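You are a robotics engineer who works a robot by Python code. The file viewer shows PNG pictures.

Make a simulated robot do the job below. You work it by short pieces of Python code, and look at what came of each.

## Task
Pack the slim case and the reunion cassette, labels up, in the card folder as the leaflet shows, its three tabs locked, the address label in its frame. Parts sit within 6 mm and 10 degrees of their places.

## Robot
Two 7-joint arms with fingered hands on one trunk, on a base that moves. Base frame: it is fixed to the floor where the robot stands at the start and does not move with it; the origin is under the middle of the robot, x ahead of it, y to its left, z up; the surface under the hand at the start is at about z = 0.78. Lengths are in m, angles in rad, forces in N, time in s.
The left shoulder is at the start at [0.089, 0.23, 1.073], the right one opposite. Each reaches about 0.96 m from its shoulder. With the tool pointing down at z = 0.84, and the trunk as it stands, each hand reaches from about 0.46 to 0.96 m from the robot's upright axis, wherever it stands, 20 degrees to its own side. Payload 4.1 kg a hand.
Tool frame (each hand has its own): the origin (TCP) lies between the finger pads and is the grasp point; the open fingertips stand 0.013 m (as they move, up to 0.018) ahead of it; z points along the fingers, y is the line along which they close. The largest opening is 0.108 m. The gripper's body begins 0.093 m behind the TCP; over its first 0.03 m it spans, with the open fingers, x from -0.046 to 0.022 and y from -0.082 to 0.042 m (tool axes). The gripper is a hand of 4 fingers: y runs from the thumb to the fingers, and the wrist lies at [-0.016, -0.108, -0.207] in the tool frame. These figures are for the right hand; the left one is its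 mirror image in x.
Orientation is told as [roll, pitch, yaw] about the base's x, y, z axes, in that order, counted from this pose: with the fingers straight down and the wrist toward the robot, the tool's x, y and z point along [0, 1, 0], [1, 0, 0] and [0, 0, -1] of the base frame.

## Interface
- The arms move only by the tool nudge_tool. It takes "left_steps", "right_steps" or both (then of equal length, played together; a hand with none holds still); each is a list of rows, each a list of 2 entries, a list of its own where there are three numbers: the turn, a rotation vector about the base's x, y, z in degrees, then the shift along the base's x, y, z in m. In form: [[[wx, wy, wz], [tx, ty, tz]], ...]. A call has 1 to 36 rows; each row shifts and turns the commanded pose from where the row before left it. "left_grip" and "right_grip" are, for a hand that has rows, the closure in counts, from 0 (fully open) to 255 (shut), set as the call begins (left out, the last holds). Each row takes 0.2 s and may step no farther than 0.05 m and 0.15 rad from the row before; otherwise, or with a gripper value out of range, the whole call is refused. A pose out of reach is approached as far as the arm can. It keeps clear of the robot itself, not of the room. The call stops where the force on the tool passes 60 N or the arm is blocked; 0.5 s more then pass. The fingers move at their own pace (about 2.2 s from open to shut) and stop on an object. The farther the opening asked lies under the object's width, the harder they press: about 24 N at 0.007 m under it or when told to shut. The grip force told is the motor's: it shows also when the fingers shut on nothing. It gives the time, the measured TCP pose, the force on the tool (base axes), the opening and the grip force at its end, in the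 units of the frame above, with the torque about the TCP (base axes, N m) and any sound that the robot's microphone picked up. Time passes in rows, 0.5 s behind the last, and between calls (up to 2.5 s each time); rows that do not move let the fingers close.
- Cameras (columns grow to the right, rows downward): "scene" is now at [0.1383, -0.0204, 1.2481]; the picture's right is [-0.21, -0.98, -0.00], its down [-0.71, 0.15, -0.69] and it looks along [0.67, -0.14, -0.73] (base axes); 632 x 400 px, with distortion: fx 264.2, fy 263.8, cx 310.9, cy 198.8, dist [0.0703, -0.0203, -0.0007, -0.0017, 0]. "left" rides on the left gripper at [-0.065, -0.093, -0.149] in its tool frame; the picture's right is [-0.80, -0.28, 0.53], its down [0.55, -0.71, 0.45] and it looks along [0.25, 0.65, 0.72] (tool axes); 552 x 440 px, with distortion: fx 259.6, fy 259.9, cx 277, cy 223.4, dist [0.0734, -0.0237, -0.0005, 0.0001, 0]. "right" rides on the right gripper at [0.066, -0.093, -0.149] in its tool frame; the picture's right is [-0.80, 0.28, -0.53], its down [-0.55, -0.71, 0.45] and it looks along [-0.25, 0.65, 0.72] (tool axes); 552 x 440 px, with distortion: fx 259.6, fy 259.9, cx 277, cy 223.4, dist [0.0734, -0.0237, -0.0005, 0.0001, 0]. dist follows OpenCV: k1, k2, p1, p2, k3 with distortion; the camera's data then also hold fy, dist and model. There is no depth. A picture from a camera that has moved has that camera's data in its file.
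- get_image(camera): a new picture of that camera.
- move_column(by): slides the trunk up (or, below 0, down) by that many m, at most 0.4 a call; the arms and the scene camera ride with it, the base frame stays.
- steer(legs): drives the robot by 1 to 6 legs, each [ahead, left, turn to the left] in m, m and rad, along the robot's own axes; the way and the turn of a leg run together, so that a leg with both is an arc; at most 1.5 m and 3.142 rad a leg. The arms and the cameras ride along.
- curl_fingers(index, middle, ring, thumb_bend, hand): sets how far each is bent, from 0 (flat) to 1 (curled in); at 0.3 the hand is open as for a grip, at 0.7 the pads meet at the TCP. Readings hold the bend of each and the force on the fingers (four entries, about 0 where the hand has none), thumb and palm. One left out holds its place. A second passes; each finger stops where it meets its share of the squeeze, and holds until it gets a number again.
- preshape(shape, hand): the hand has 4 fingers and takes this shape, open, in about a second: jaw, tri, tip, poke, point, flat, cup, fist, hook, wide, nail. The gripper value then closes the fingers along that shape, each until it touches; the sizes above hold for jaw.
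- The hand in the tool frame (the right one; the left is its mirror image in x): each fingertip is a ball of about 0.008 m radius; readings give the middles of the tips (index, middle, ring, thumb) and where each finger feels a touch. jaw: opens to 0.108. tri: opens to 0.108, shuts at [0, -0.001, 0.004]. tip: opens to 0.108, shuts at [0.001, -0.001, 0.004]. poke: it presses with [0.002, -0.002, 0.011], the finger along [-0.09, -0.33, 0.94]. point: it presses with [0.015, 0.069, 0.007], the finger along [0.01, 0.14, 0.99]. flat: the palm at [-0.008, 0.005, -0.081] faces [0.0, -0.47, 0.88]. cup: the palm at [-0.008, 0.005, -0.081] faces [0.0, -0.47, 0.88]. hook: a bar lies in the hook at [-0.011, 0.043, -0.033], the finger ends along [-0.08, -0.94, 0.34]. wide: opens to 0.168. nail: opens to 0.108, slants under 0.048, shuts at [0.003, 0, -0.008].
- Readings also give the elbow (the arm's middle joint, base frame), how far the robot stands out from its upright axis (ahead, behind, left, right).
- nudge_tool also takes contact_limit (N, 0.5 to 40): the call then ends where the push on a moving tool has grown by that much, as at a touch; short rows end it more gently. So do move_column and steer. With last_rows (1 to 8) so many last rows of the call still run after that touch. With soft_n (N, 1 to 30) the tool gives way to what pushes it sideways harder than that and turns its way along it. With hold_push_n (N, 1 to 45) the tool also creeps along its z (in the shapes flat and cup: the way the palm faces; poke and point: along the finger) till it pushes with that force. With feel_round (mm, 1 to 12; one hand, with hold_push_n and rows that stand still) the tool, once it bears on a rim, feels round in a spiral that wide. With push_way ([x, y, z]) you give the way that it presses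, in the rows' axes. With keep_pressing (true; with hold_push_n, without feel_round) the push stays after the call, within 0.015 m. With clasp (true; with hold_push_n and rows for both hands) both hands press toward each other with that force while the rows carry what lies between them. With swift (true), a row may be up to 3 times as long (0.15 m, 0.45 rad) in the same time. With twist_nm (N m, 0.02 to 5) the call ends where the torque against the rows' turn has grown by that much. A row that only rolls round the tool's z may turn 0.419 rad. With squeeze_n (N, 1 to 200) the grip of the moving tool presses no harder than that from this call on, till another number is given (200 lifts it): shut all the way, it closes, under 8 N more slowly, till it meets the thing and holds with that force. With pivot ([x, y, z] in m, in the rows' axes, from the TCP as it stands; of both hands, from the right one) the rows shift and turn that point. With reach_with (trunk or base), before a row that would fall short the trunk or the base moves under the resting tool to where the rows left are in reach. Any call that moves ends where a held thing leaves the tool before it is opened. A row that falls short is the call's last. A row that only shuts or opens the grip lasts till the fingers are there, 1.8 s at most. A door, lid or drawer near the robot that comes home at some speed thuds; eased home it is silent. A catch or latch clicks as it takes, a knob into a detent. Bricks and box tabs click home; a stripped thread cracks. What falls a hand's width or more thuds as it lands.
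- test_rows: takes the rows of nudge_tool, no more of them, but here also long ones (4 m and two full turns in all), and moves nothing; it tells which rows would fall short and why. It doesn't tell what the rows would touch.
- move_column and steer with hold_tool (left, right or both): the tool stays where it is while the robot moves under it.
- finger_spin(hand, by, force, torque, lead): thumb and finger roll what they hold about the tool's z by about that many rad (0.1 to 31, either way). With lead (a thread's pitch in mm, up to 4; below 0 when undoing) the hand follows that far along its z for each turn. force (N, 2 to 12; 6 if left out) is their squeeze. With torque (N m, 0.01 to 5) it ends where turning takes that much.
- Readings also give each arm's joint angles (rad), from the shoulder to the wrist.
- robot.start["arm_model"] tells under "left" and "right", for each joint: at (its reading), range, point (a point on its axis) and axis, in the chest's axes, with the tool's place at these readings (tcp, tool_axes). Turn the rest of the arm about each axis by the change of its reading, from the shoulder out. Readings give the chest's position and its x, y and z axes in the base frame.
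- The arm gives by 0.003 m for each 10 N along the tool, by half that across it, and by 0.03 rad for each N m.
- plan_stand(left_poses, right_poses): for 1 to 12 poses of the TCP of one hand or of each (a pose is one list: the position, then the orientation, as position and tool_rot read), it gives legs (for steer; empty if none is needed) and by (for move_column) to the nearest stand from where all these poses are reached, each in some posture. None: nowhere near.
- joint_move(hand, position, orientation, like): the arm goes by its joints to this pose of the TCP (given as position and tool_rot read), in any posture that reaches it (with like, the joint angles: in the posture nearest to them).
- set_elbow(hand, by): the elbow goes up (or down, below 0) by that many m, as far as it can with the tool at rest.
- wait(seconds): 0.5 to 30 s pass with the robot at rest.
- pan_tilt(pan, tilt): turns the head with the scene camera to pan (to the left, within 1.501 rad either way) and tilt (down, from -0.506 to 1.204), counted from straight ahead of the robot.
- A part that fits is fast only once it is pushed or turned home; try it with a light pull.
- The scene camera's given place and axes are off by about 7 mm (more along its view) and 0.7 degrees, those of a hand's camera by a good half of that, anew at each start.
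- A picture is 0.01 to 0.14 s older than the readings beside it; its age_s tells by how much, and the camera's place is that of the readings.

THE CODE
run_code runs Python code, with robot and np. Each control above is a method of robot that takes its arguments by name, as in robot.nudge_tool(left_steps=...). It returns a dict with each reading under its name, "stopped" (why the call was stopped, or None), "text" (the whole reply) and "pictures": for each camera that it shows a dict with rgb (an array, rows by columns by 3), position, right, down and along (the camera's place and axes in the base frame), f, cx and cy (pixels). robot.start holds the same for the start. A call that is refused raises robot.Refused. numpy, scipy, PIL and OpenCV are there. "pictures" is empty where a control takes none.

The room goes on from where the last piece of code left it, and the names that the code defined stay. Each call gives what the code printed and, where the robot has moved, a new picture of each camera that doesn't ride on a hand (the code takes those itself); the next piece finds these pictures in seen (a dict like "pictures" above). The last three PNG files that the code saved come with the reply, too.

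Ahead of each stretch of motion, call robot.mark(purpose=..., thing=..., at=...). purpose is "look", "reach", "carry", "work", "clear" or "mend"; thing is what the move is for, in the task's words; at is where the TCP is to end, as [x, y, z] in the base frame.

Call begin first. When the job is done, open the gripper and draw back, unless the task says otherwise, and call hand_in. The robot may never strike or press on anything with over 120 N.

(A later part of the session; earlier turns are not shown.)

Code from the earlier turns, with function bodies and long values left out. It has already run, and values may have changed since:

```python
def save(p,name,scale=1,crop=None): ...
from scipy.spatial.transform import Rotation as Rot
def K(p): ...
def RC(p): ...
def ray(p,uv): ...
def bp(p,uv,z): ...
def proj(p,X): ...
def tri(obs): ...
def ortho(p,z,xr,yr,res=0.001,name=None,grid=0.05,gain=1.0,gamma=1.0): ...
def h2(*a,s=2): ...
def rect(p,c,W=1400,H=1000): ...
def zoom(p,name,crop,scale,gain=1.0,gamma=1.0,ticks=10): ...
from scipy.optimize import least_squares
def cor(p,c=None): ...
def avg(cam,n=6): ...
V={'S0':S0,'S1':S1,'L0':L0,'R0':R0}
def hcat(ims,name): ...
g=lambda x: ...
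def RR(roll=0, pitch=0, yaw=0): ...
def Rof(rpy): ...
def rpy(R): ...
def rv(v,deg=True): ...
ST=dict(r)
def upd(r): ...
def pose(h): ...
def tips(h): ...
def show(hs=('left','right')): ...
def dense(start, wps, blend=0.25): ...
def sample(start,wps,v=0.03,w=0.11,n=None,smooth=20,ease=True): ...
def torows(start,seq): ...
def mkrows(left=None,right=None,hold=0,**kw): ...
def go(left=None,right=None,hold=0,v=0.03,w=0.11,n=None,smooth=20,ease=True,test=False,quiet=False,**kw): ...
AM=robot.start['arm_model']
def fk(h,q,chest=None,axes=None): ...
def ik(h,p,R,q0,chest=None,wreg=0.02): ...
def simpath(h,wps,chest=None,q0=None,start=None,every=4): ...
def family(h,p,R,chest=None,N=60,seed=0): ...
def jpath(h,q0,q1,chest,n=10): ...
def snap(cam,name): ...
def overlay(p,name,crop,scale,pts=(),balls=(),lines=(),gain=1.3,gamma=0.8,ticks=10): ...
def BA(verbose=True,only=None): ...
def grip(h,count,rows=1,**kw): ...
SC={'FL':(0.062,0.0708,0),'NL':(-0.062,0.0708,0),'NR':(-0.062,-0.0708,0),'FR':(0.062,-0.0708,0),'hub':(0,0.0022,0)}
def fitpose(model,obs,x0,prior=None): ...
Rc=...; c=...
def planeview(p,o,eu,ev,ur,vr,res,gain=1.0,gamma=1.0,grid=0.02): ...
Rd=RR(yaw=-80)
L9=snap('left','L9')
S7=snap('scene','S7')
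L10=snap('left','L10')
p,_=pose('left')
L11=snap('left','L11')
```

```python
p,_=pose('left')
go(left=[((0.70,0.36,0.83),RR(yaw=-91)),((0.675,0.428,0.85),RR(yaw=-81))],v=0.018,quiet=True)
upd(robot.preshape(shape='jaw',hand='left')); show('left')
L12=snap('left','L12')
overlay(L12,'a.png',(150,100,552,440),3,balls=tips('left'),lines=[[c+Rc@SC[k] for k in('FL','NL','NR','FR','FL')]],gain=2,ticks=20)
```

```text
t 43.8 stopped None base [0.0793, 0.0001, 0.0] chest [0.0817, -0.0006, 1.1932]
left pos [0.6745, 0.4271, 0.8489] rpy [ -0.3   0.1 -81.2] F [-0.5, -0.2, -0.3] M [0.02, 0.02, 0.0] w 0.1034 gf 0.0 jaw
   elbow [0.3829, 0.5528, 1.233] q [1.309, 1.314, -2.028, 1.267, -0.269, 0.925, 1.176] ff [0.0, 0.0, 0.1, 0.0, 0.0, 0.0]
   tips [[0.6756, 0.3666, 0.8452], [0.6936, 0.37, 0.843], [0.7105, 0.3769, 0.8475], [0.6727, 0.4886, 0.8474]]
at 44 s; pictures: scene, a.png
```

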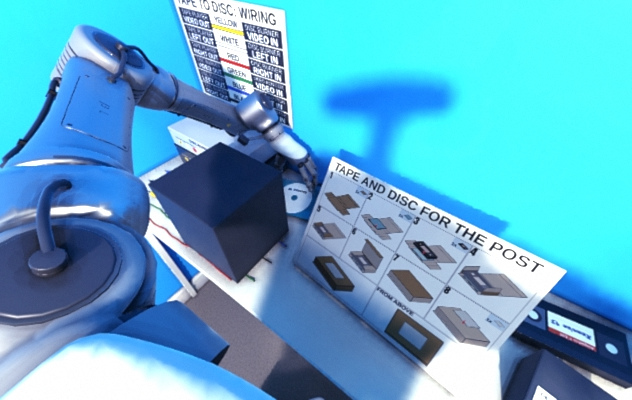

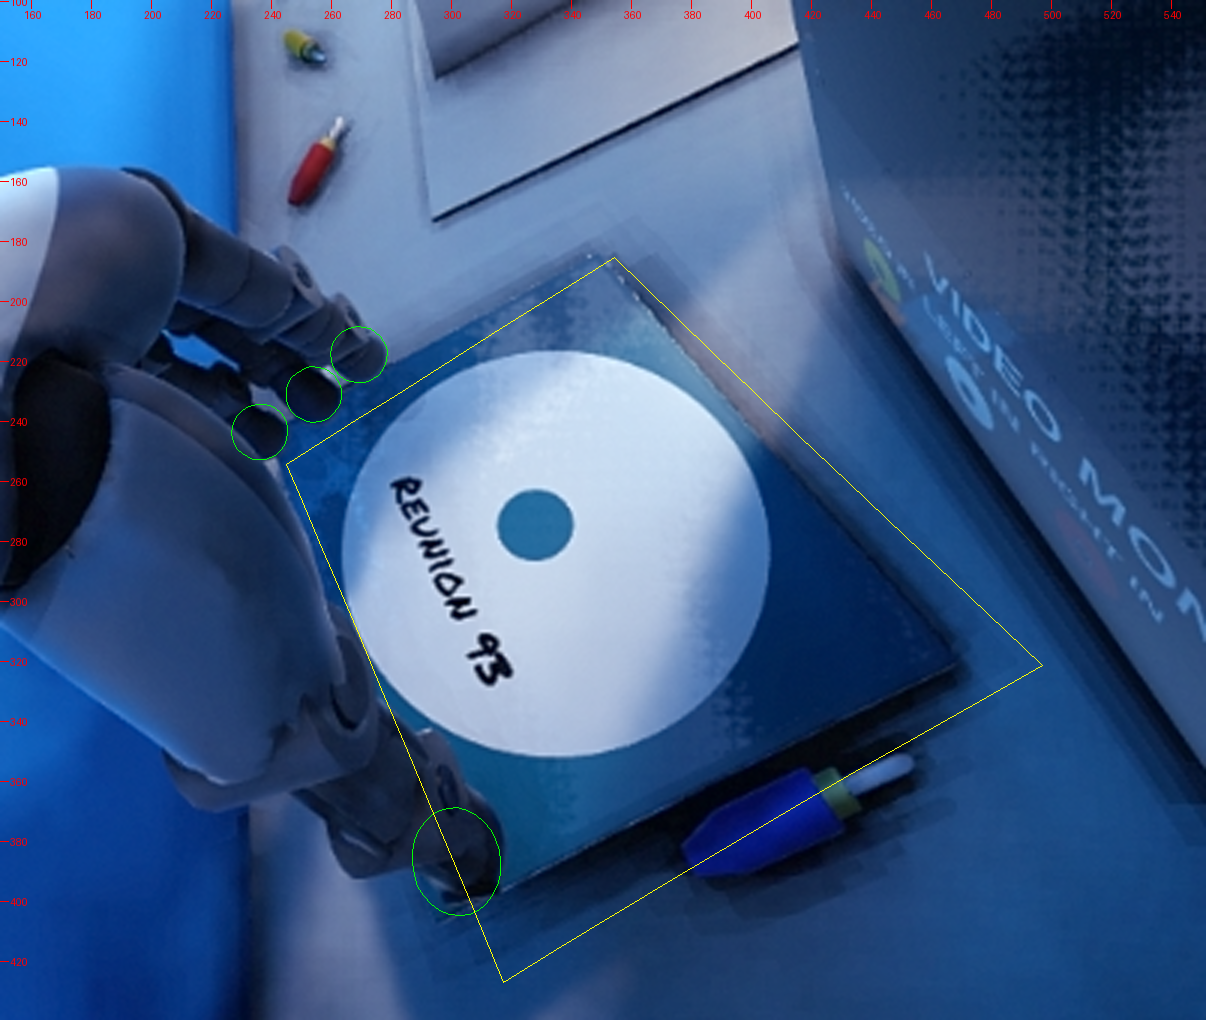

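```python
S8=snap('scene','S8')
zoom(S8,'a.png',(270,160,340,230),12); zoom(L12,'b.png',(230,160,490,420),4.5,gain=2.2,gamma=0.7)
```

```text
at 44 s; pictures: a.png, b.png
```

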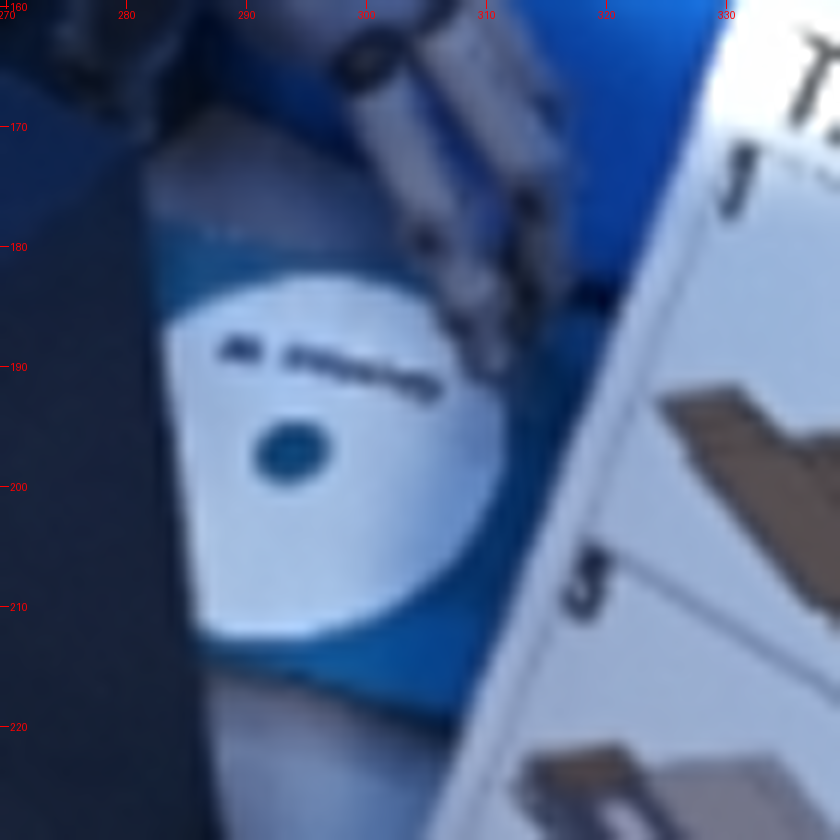

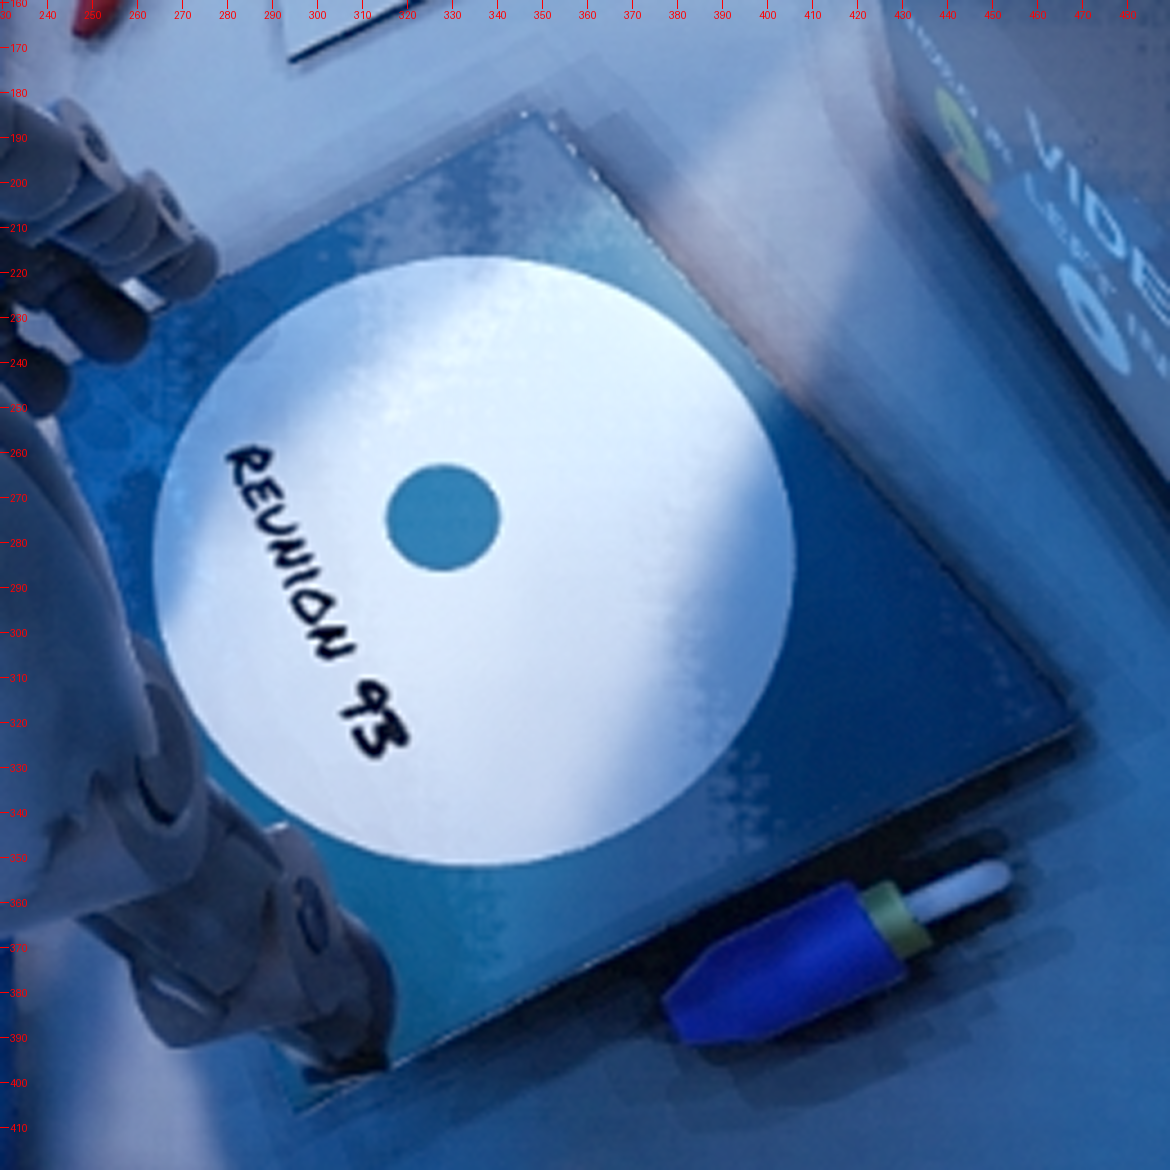

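```python
c,Rc=fitpose(SC,[('L12','FL',(296,406)),('L12','NR',(348,184)),('L12','NL',(468,319.5)),('L12','hub',(328,274.4)),('S8','hub',(293.7,197.2))],[0.65,0.42,0.8,0,0,0.3])
for k in SC: print(k,np.round(c+Rc@SC[k],4))
print('plug now',bp(L12,[(380,386),(453,354)],0.786),'plug before',bp(V['L3'],[(436,413),(465,395)],0.786))
```

```text
pos [0.6537 0.412  0.8023] rpy [ -4.32 -13.53  12.93] res [-0.1  0.4  0.4 -0.2 -0.3 -0.3  0.2  0.   0.5  0.2]
FL [0.6979 0.4945 0.8116]
NL [0.5804 0.4676 0.7826]
NR [0.6095 0.3294 0.793 ]
FR [0.7271 0.3564 0.822 ]
hub [0.6533 0.4141 0.8022]
plug now [[0.64685223 0.49221209 0.786     ]
 [0.59775056 0.48411598 0.786     ]] plug before [[0.64392995 0.49153157 0.786     ]
 [0.59831071 0.48482262 0.786     ]]
at 44 s; pictures: none, as the robot has not moved
```

```python
Rd=RR(yaw=-78)
go(left=[((0.677,0.418,0.835),Rd)],v=0.012,left_grip=18,quiet=True)
go(left=[((0.677,0.418,0.812),Rd)],v=0.003,contact_limit=3,ease=False)
p,_=pose('left')
go(left=[((p[0],p[1],p[2]-0.0005),Rd)],n=2,hold=2,hold_push_n=3); print(ST['left_fingertips'])
L13=snap('left','L13')
overlay(L13,'a.png',(150,100,552,440),3,balls=tips('left'),gain=2,ticks=20)
```

```text
t 47.1 stopped stopped in row 8 (left hand): the force on the tool changed by as much as was asked; the commanded pose now lies on the row's line, as far along as the tool got base [0.0794, 0.0001, 0.0] chest [0.0816, -0.0008, 1.1931]
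left pos [0.6763, 0.4192, 0.8182] rpy [  0.1  -0.3 -78.2] F [-0.1, 0.1, -1.1] M [-0.03, -0.01, 0.02] w 0.102 gf 0.2 jaw
   elbow [0.3885, 0.5481, 1.2124] q [1.241, 1.286, -2.0, 1.271, -0.234, 0.843, 1.169] ff [0.1, 0.2, 0.1, 0.0, 0.1, 0.0]
   tips [[0.6798, 0.3605, 0.8135], [0.6979, 0.3638, 0.8146], [0.7163, 0.3683, 0.8189], [0.6712, 0.4766, 0.8147]]
  >> left joints allow a turn about the tool's z of: [6.283, -3.316]
  >> the left forearm leant on something, up to 6 N
  >> stopped in row 8 (left hand): the force on the tool changed by as much as was asked; the commanded pose now lies on the row's line, as far along as the tool got
t 48.5 stopped None base [0.0793, 0.0002, 0.0] chest [0.0812, 0.0021, 1.1924]
left pos [0.6753, 0.4201, 0.8184] rpy [ -0.1  -0.3 -78.2] F [0.0, -0.7, 4.6] M [-0.22, -0.15, 0.0] w 0.1026 gf 0.1 jaw
   elbow [0.3885, 0.5481, 1.2124] q [1.241, 1.285, -2.002, 1.267, -0.236, 0.845, 1.173] ff [0.1, 3.9, 0.0, 0.0, 0.1, 0.1]
   tips [[0.6788, 0.3614, 0.8137], [0.6978, 0.3639, 0.814], [0.7154, 0.3693, 0.8191], [0.6701, 0.4775, 0.8149]]
  >> left_mean force: [-0.2, -0.16, 3.94]
  >> left_touch: [-, [0.0122, 0.0629, 0.013], -, -]
  >> right_mean force: [-0.09, 0.02, -0.1]
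  >> left joints allow a turn about the tool's z of: [6.283, -3.316]
  >> the left forearm leant on something, up to 12 N
[[-0.0086, 0.0581, 0.005], [0.0105, 0.0596, 0.0047], [0.0288, 0.058, -0.0004], [0.0067, -0.0573, 0.0032]]
at 48 s; pictures: scene, a.png
```

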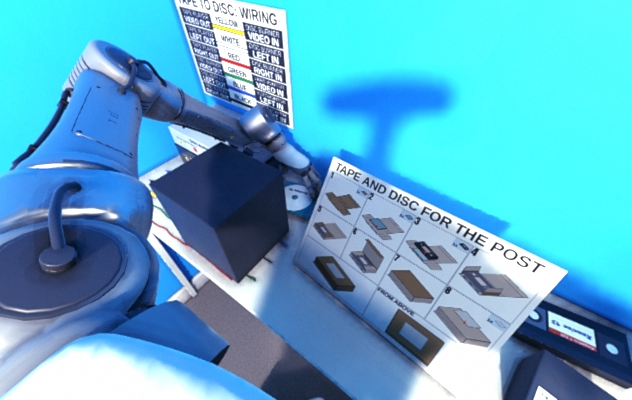

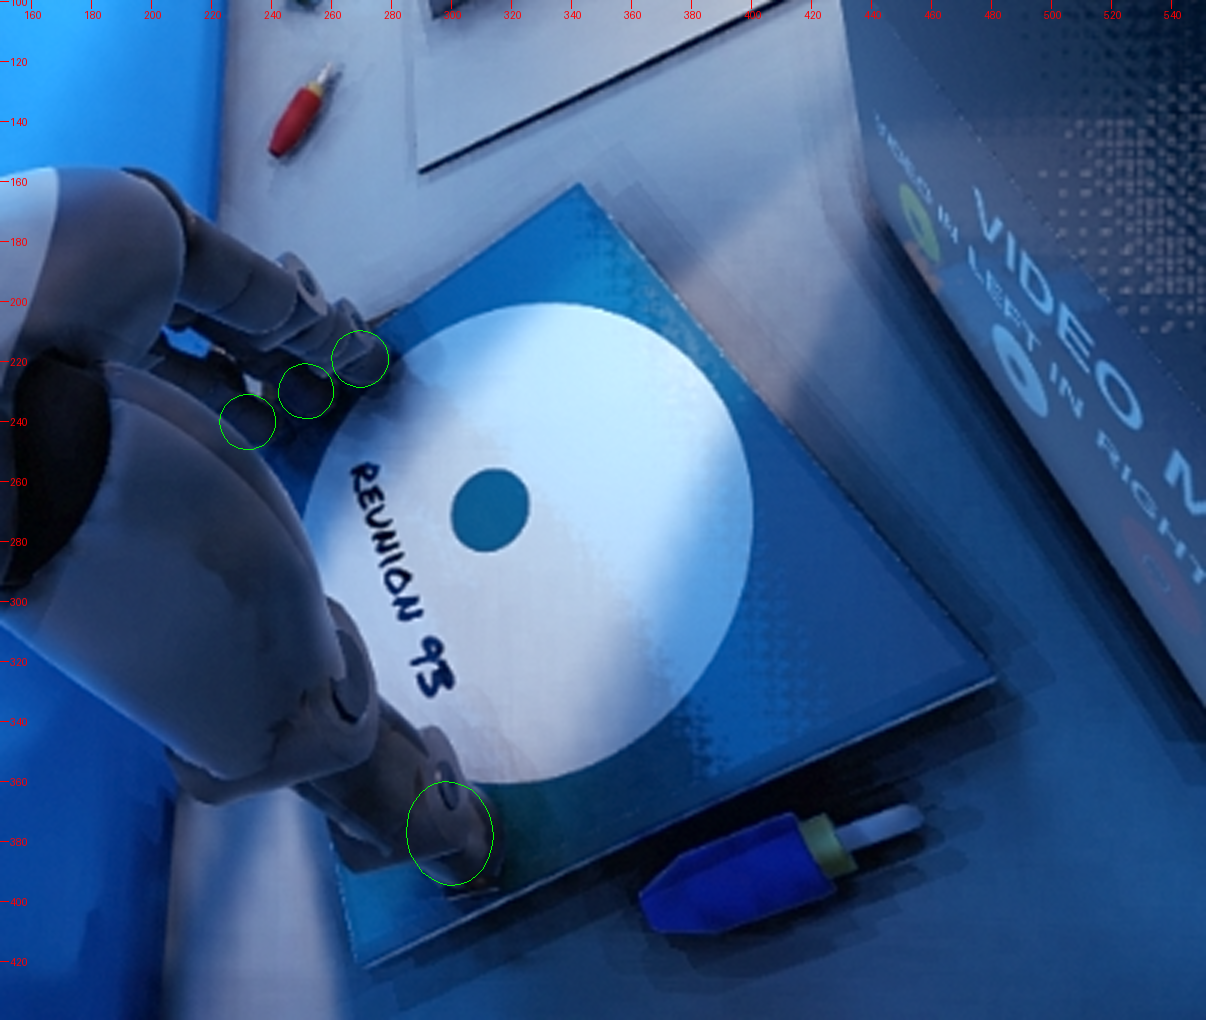

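```python
S9=snap('scene','S9')
pts=fk('left',ST['left_joint angles'])[2]; print(np.round(pts,3))
overlay(S9,'a.png',(150,60,340,220),6,lines=[pts[3:]],gain=1,gamma=1)
zoom(V['S6'],'b.png',(150,60,340,220),6)
zoom(V['L1'],'c.png',(30,320,270,440),5,gain=1.6,gamma=0.8)
```

```text
[[0.148 0.17  1.192]
 [0.168 0.239 1.206]
 [0.228 0.337 1.214]
 [0.387 0.555 1.21 ]
 [0.472 0.581 1.145]
 [0.666 0.534 1.024]
 [0.673 0.501 0.98 ]]
at 48 s; pictures: a.png, b.png, c.png
```

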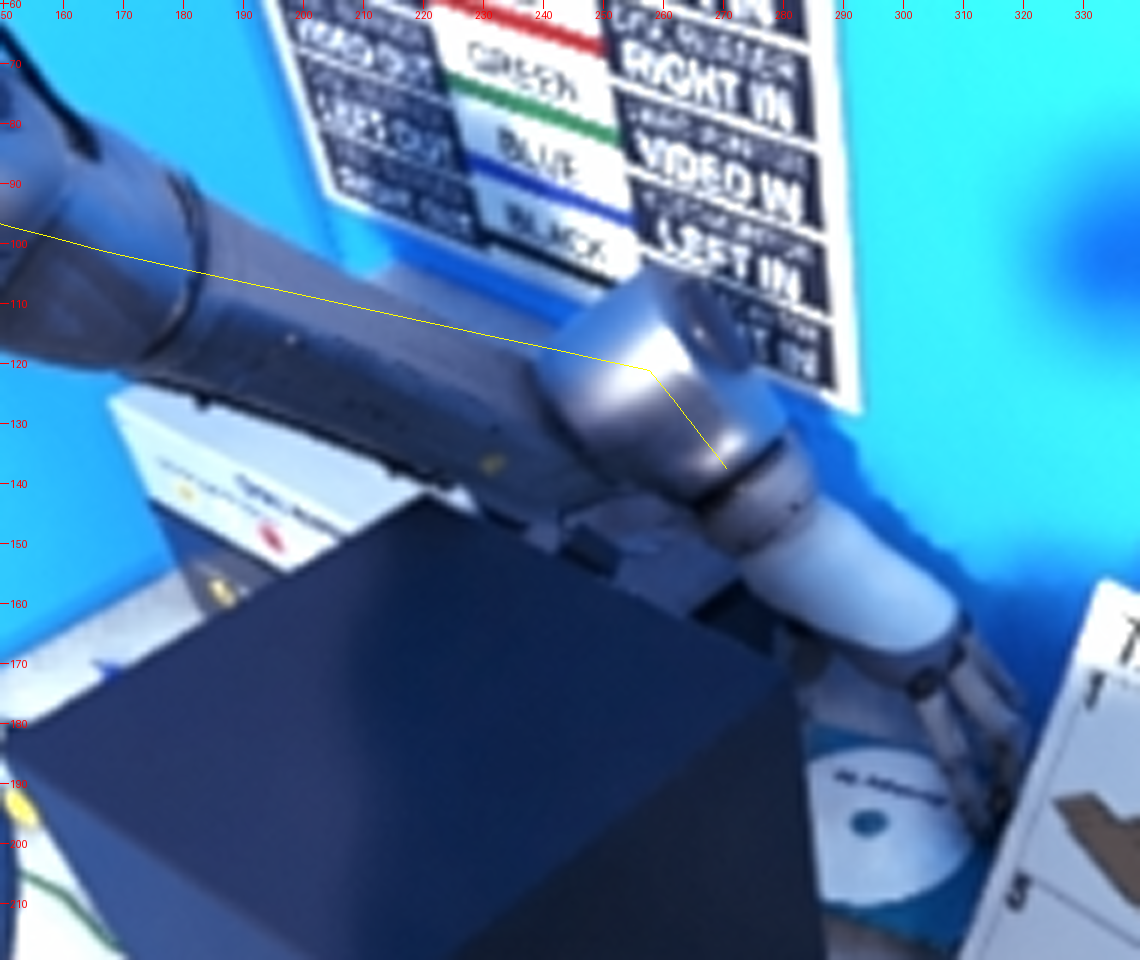

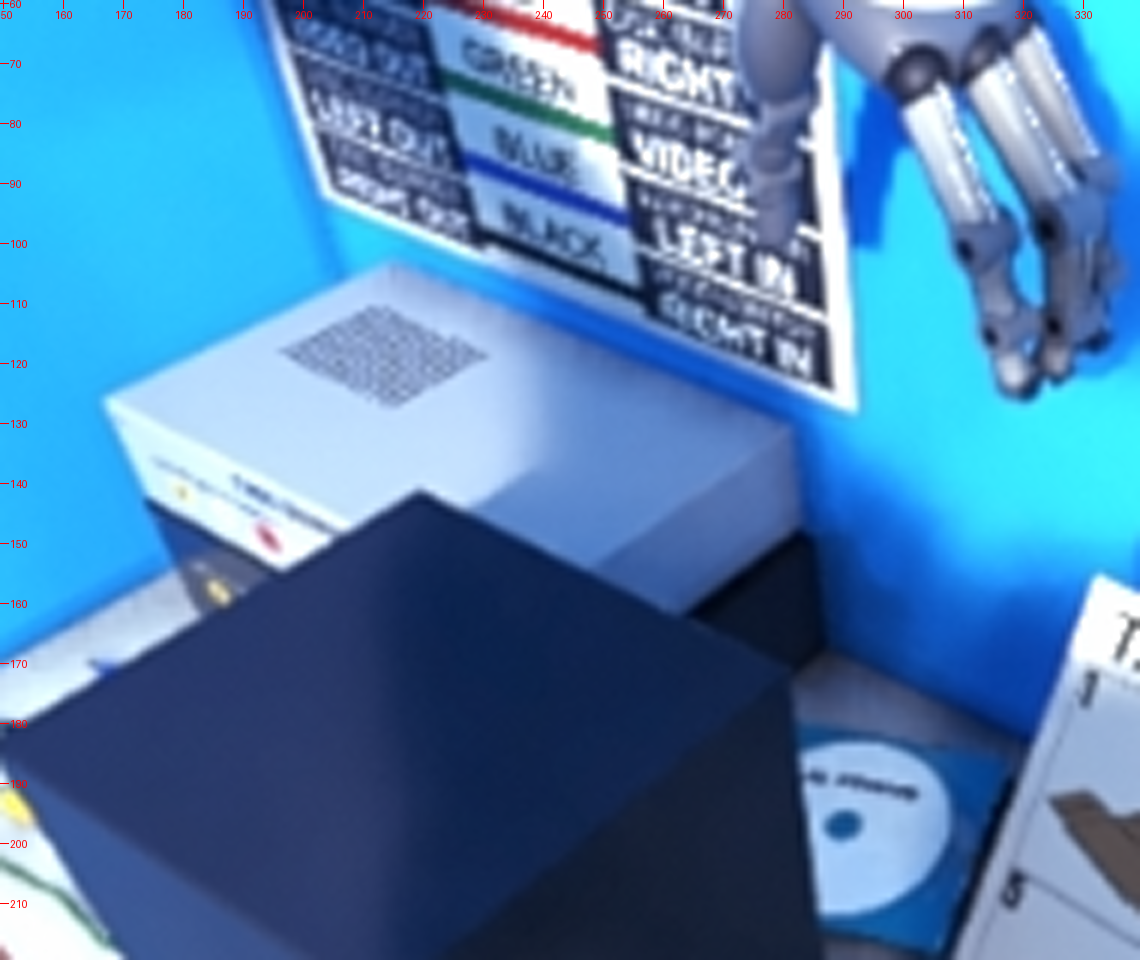

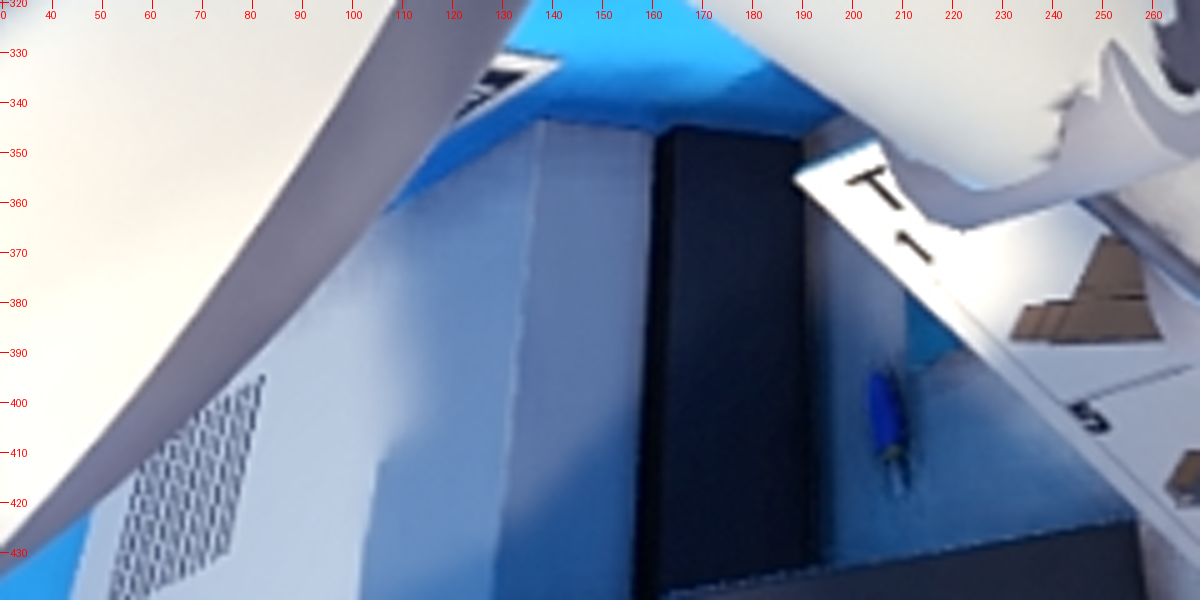

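```python
print('dev corner',tri([(V['S6'],np.array((281.5,130.5))),(V['L1'],np.array((138,344)))]))
print('spk corners',bp(V['S6'],[(219.5,141.3),(281,171),(149,181)],1.007))
def plate(h,q,chest=None):
    t,R,pts=fk(h,q,chest); f=pts[5]-pts[4]; f/=np.linalg.norm(f); g=pts[6]-pts[5]; g/=np.linalg.norm(g)
    n=np.cross(f,g); n/=np.linalg.norm(n); n*=np.sign(q[5])*(1 if h=='left' else -1)
    return np.linspace(pts[4]+0.03*n,pts[5]+0.05*n,15),n
def boxd(X,lo,hi): return np.linalg.norm(np.maximum(np.maximum(np.array(lo)-X,X-np.array(hi)),0),axis=1).min()
def clr(q,chest=None):
    X,n=plate('left',q,chest); return 'spk %.3f dev %.3f'%(boxd(X,(0.35,0.362,0.78),(0.552,0.59,1.007)),boxd(X,(0.54,0.54,0.78),(0.78,0.9,0.945))),np.round(n,2)
for nm,q in [('grasp1',[1.262,1.138,-2.047,1.154,-0.26,0.974,1.028]),('drag1',[1.274,1.271,-2.032,1.309,-0.236,0.81,1.169]),('now',ST['left_joint angles'])]: print(nm,clr(np.array(q)))
def ikj3(h,p,R,q0,j3,chest=None):
    lo,hi=np.array(AM[h]['range']).T
    def f(q):
        t,Q,_=fk(h,q,chest); return np.r_[(t-p)*10,Rot.from_matrix(Q@R.T).as_rotvec()*2,0.1*(q[2]-j3)]
    return least_squares(f,q0,bounds=(lo,hi)).x
for yaw in(-77,-85,-92):
  for j3 in(-2.0,-2.35):
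    q=ikj3('left',np.array([0.68,0.381,0.789]),RR(yaw=yaw),np.array(ST['left_joint angles']),j3); print(yaw,j3,clr(q))
```

```text
dev corner (array([0.77077834, 0.5404829 , 0.93758747]), [array([0. , 0.2]), array([-0.3, -0.1])])
spk corners [[0.55672248 0.56873253 1.007     ]
 [0.5502796  0.36221928 1.007     ]
 [0.36591477 0.58022925 1.007     ]]
grasp1 ('spk 0.058 dev 0.029', array([-0.16,  0.79, -0.59]))
drag1 ('spk 0.054 dev 0.050', array([-0.15,  0.78, -0.6 ]))
now ('spk 0.050 dev 0.049', array([-0.19,  0.77, -0.61]))
-77 -2.0 ('spk 0.037 dev 0.024', array([-0.13,  0.79, -0.6 ]))
-77 -2.35 ('spk 0.046 dev 0.025', array([-0.34,  0.73, -0.59]))
-85 -2.0 ('spk 0.044 dev 0.024', array([-0.14,  0.79, -0.6 ]))
-85 -2.35 ('spk 0.055 dev 0.025', array([-0.33,  0.75, -0.58]))
-92 -2.0 ('spk 0.050 dev 0.024', array([-0.14,  0.79, -0.59]))
-92 -2.35 ('spk 0.064 dev 0.026', array([-0.31,  0.76, -0.57]))
at 48 s; pictures: none, as the robot has not moved
```

```python
ch=np.array(ST['chest position'])
for d in[(0,0,0),(0,0,0.06),(0.05,0,0),(0.05,0,0.06),(0.05,0,0.12)]:
  for yaw in(-80,-90):
    out=[]
    for j3 in(-2.0,-2.35):
        q=ikj3('left',np.array([0.682,0.379,0.789]),RR(yaw=yaw),np.array(ST['left_joint angles']),j3,ch+d); out.append(clr(q,ch+d)[0]+' j4 %.2f'%q[3])
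    print(d,yaw,out)
for p_,yaw in[((0.66,0.345,0.818),-80),((0.70,0.315,0.818),-88)]:
    q=ikj3('left',np.array(p_),RR(yaw=yaw),np.array(ST['left_joint angles']),-2.0); print(p_,clr(q),np.round(fk('left',q)[2][5],3),np.round(np.array(p_)+RR(yaw=yaw)@[-0.065,-0.093,-0.149],3))
```

```text
(0, 0, 0) -80 ['spk 0.041 dev 0.024 j4 1.27', 'spk 0.051 dev 0.026 j4 1.34']
(0, 0, 0) -90 ['spk 0.049 dev 0.025 j4 1.17', 'spk 0.063 dev 0.027 j4 1.24']
(0, 0, 0.06) -80 ['spk 0.045 dev 0.025 j4 1.16', 'spk 0.054 dev 0.028 j4 1.24']
(0, 0, 0.06) -90 ['spk 0.055 dev 0.026 j4 1.06', 'spk 0.067 dev 0.029 j4 1.13']
(0.05, 0, 0) -80 ['spk 0.050 dev 0.024 j4 1.46', 'spk 0.058 dev 0.026 j4 1.53']
(0.05, 0, 0) -90 ['spk 0.059 dev 0.025 j4 1.38', 'spk 0.072 dev 0.027 j4 1.44']
(0.05, 0, 0.06) -80 ['spk 0.054 dev 0.025 j4 1.36', 'spk 0.062 dev 0.028 j4 1.45']
(0.05, 0, 0.06) -90 ['spk 0.065 dev 0.025 j4 1.28', 'spk 0.077 dev 0.028 j4 1.35']
(0.05, 0, 0.12) -80 ['spk 0.057 dev 0.026 j4 1.24', 'spk 0.063 dev 0.031 j4 1.33']
(0.05, 0, 0.12) -90 ['spk 0.069 dev 0.027 j4 1.14', 'spk 0.079 dev 0.031 j4 1.22']
(0.66, 0.345, 0.818) ('spk 0.056 dev 0.068', array([ 0.03,  0.8 , -0.59])) [0.657 0.454 1.025] [0.58  0.425 0.967]
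(0.7, 0.315, 0.818) ('spk 0.083 dev 0.091', array([ 0.02,  0.8 , -0.6 ])) [0.712 0.424 1.025] [0.632 0.406 0.967]
at 48 s; pictures: none, as the robot has not moved
```

```python
cf,Rf=fitpose(SC,[('L13','FL',(269,421)),('L13','NR',(342.5,160.5)),('L13','NL',(480.5,325)),('L13','hub',(312.7,269.3))],[0.65,0.42,0.805,0,0,0.2],prior=lambda x:[(x[2]-0.805)*2000])
Rd=RR(yaw=-86)
go(left=[((0.677,0.416,0.835),RR(yaw=-80)),((0.669,0.348,0.838),Rd)],v=0.02)
upd(robot.set_elbow(hand='left',by=0.04))
upd(robot.curl_fingers(index=0.17,middle=0.17,ring=0.17,thumb_bend=0.3,hand='left')); show('left'); print(clr(np.array(ST['left_joint angles'])))
L14=snap('left','L14')
overlay(L14,'a.png',(150,100,552,440),3,balls=tips('left'),lines=[[c+Rc@SC[k] for k in('FL','NL','NR','FR','FL')]],gain=2,ticks=20)
```

```text
pos [0.6533 0.4123 0.805 ] rpy [-1.48 -2.14 12.31] res [-0.1  0.2  0.1 -0.2 -0.2 -0.1  0.3 -0.1 -0.1]
t 50.3 stopped None base [0.0793, 0.0001, 0.0] chest [0.0822, -0.0005, 1.1926]
left pos [0.6695, 0.3451, 0.8348] rpy [  0.    0.7 -85.9] F [-0.6, -0.6, 0.4] M [-0.02, -0.02, -0.05] w 0.1025 gf 0.0 jaw
   elbow [0.4092, 0.5379, 1.2276] q [1.337, 1.246, -2.018, 1.403, -0.353, 0.796, 1.262] ff [0.1, 0.1, 0.0, 0.0, 0.0, 0.0]
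   tips [[0.6651, 0.2866, 0.8291], [0.6837, 0.2884, 0.8288], [0.7024, 0.2893, 0.8345], [0.6721, 0.4028, 0.8323]]
  >> left joints allow a turn about the tool's z of: [6.109, -3.142]
  >> the left forearm leant on something, up to 13 N
t 52.7 stopped None base [0.0794, 0.0001, 0.0] chest [0.0826, -0.001, 1.1938]
left pos [0.67, 0.3461, 0.8353] rpy [ -0.1   0.5 -85.8] F [-0.6, 0.3, 0.6] M [-0.01, -0.03, -0.02] w 0.1202 gf 0.0 fingers
   elbow [0.4242, 0.5136, 1.2627] q [1.522, 1.192, -2.342, 1.457, -0.045, 0.733, 1.045] ff [0.1, 0.1, 0.0, 0.0, 0.0, 0.1]
   tips [[0.6657, 0.2725, 0.8355], [0.6868, 0.2698, 0.8332], [0.7055, 0.2698, 0.8405], [0.6717, 0.408, 0.8338]]
  >> left_mean force: [0.16, 0.11, 0.04]
  >> right_mean force: [0.07, 0.28, -0.17]
('spk 0.085 dev 0.084', array([-0.17,  0.79, -0.59]))
at 53 s; pictures: scene, a.png
```

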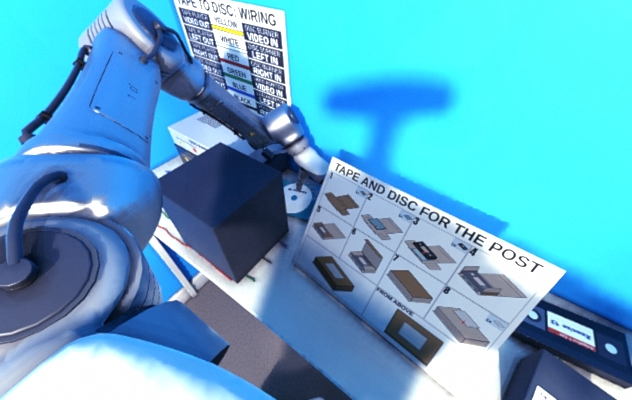

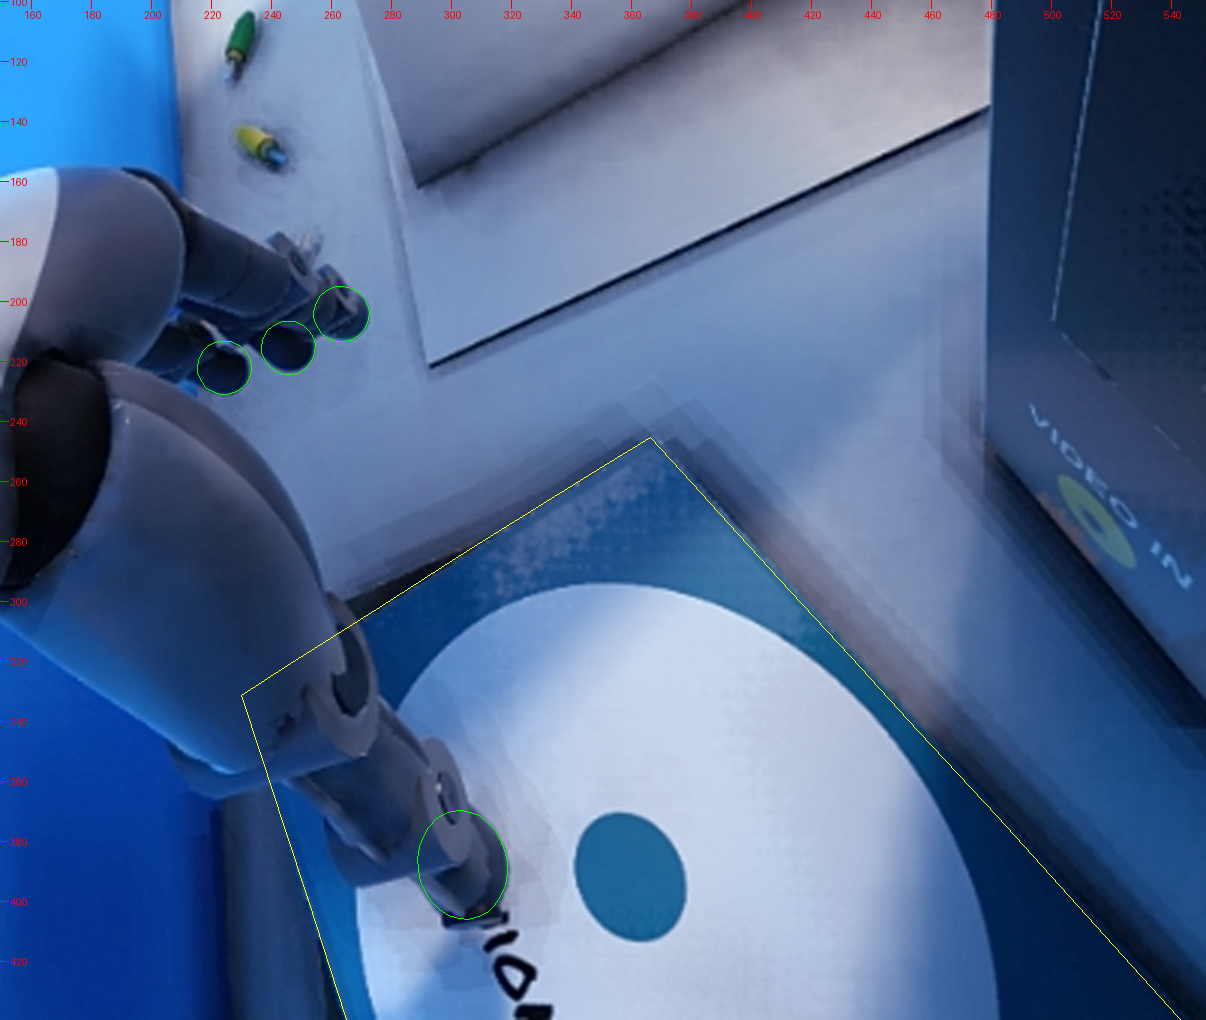

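```python
go(left=[((0.670,0.346,0.810),Rd)],v=0.003,contact_limit=3,ease=False,quiet=True)
p,_=pose('left')
go(left=[((p[0],p[1],p[2]-0.0005),Rd)],n=2,hold=1,hold_push_n=3); print(ST['left_fingertips'])
```

```text
t 56.4 stopped None base [0.0794, 0.0001, 0.0] chest [0.0823, -0.0013, 1.1938]
left pos [0.6698, 0.3453, 0.8117] rpy [ -0.1  -0.2 -86.5] F [0.2, -0.9, 2.7] M [0.19, -0.02, -0.03] w 0.1333 gf 1.4 fingers
   elbow [0.4194, 0.5246, 1.2289] q [1.361, 1.197, -2.145, 1.388, -0.188, 0.763, 1.114] ff [0.0, 0.1, 0.0, 0.0, 2.7, 0.0]
   tips [[0.6647, 0.2652, 0.8157], [0.6868, 0.2585, 0.813], [0.7048, 0.2652, 0.8202], [0.6723, 0.4129, 0.8128]]
  >> left_touch: [-, -, -, [0.0079, -0.0673, 0.0066]]
  >> left joints allow a turn about the tool's z of: [6.283, -3.316]
[[-0.01, 0.0797, -0.0037], [0.0116, 0.0877, -0.001], [0.03, 0.0821, -0.0082], [0.0067, -0.0673, -0.0014]]
at 56 s; pictures: scene
```

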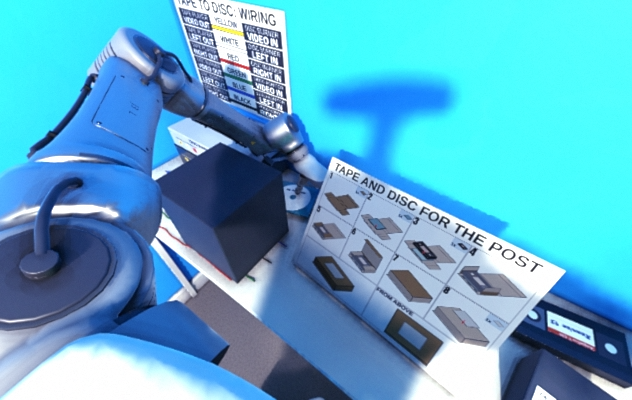

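```python
p,_=pose('left')
go(left=[((0.704,0.312,p[2]),rv([0,-6,0])@RR(yaw=-92))],v=0.006,hold_push_n=2.5,hold=1)
L15=snap('left','L15'); S10=snap('scene','S10')
overlay(L15,'a.png',(150,100,552,440),3,balls=tips('left'),gain=2,ticks=20); zoom(S10,'b.png',(270,150,350,230),10)
```

```text
t 58.9 stopped None base [0.0794, 0.0001, 0.0] chest [0.0826, -0.0011, 1.1938]
left pos [0.7036, 0.3127, 0.8086] rpy [  6.    0.2 -91.6] F [0.1, 0.9, 1.0] M [0.1, 0.01, -0.01] w 0.141 gf 1.3 fingers
   elbow [0.4385, 0.5085, 1.2162] q [1.354, 1.124, -2.093, 1.346, -0.206, 0.724, 1.044] ff [0.1, 0.0, 0.0, 0.0, 1.1, 0.0]
   tips [[0.6902, 0.2301, 0.8133], [0.7126, 0.2247, 0.8105], [0.7303, 0.2298, 0.8196], [0.7138, 0.3855, 0.8131]]
  >> left_touch: [-, -, -, [0.0075, -0.0725, 0.0049]]
  >> left joints allow a turn about the tool's z of: [6.283, -3.491]
at 59 s; pictures: scene, a.png, b.png
```

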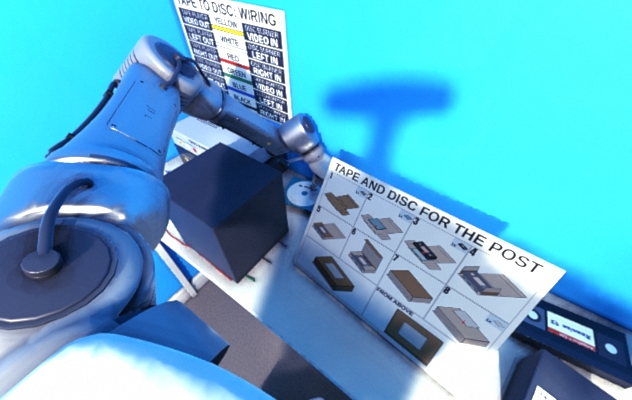

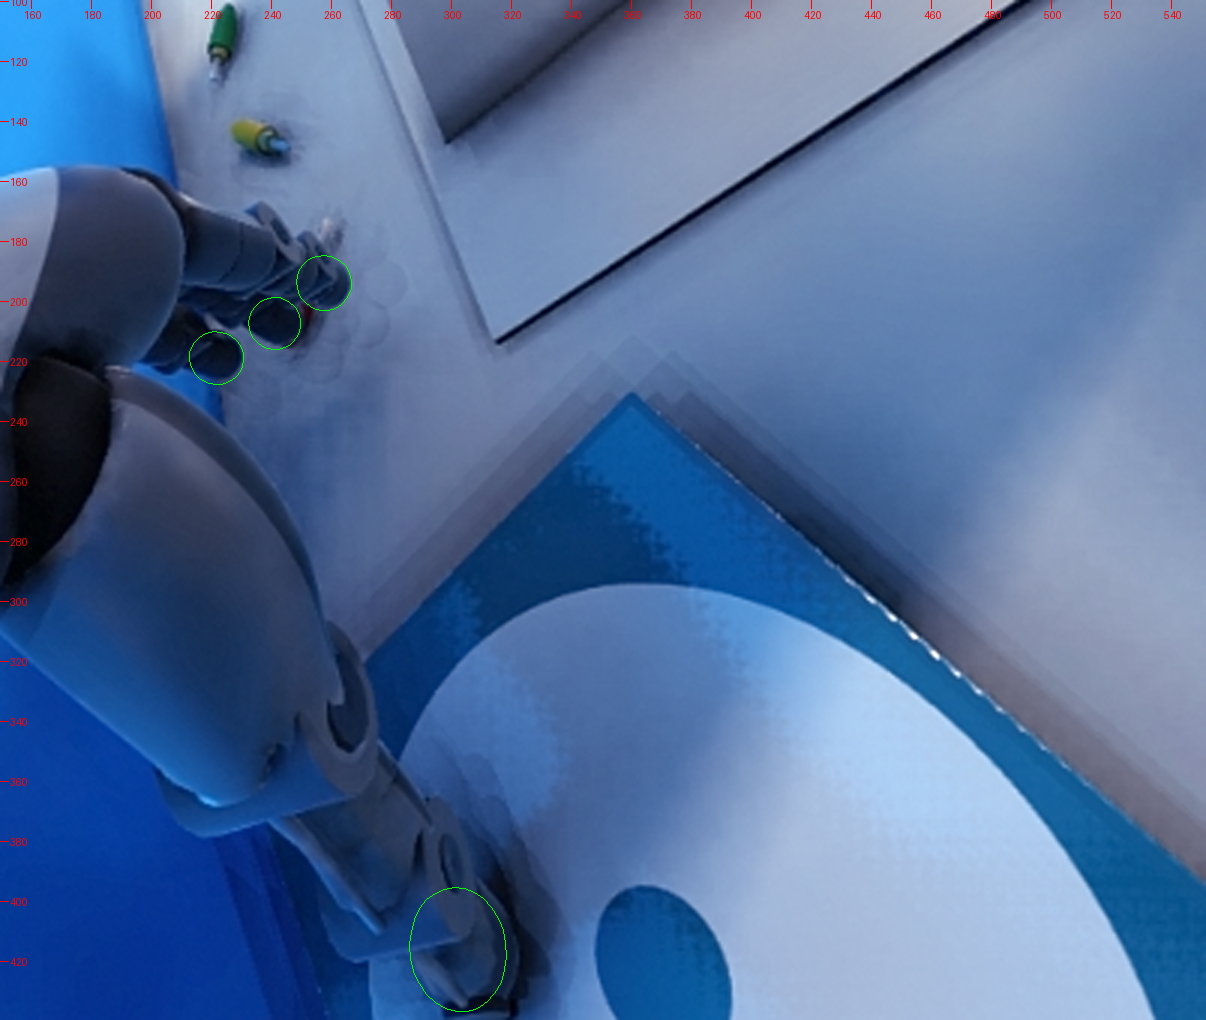

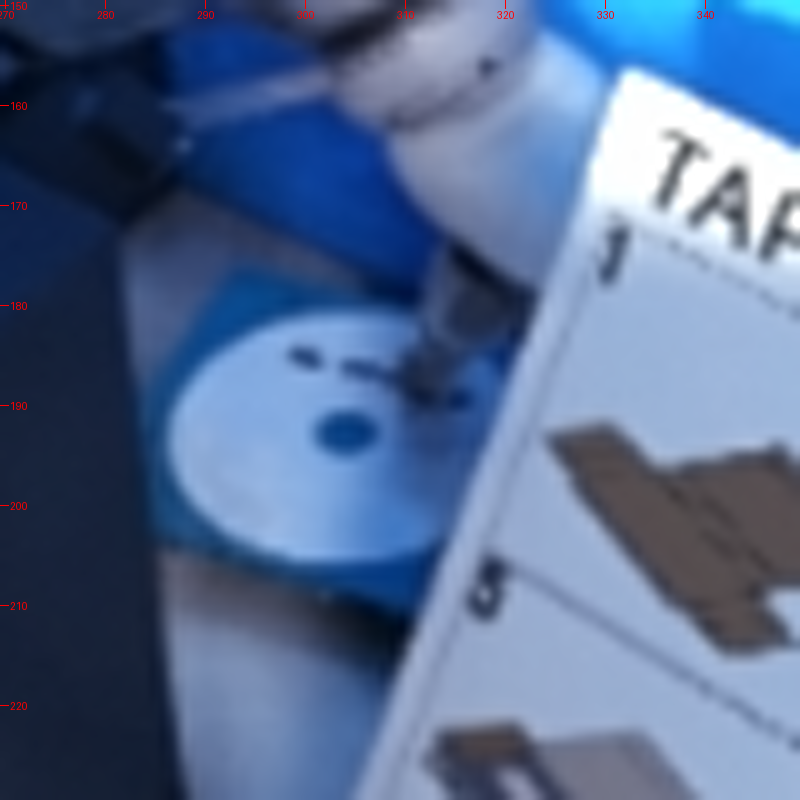

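```python
A=bp(L15,[(359.7,230.7),(551,393.5),(271,320),(370.5,424)],0.805); print(A)
e=A[1]-A[0]; print('yaw',np.degrees(np.arctan2(e[1],e[0]))-90); e2=A[2]-A[0]; print(np.degrees(np.arctan2(e2[1],e2[0])))
print(bp(S10,[(304,192.6),(293,176.3)],0.805))
```

```text
[[0.63857386 0.31556566 0.805     ]
 [0.61949142 0.41036561 0.805     ]
 [0.72080593 0.33075682 0.805     ]
 [0.68533022 0.39875229 0.805     ]]
yaw 11.381074793935042
10.466552535080714
[[0.68669097 0.39892866 0.805     ]
 [0.73128036 0.4755595  0.805     ]]
at 59 s; pictures: none, as the robot has not moved
```

```python
p,Rn=pose('left')
go(left=[((0.712,0.291,p[2]),Rn)],v=0.005,hold_push_n=2,hold=1)
L16=snap('left','L16'); S11=snap('scene','S11')
overlay(L16,'a.png',(150,100,552,440),3,balls=tips('left'),gain=2,ticks=20); zoom(S11,'b.png',(270,150,350,230),10)
```

```text
t 60.8 stopped None base [0.0794, 0.0001, 0.0] chest [0.0825, -0.0012, 1.1938]
left pos [0.713, 0.2915, 0.807] rpy [  6.    0.2 -91.6] F [-0.1, 0.0, 0.9] M [0.12, 0.02, -0.01] w 0.1416 gf 1.4 fingers
   elbow [0.4482, 0.4975, 1.2135] q [1.365, 1.084, -2.093, 1.337, -0.206, 0.705, 1.075] ff [0.1, 0.0, 0.0, 0.0, 1.8, 0.0]
   tips [[0.6996, 0.2089, 0.8116], [0.722, 0.2035, 0.8088], [0.7397, 0.2086, 0.8179], [0.7235, 0.3653, 0.8108]]
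  >> left_touch: [-, -, -, [0.0077, -0.0743, 0.004]]
  >> left joints allow a turn about the tool's z of: [6.283, -3.491]
at 61 s; pictures: scene, a.png, b.png
```

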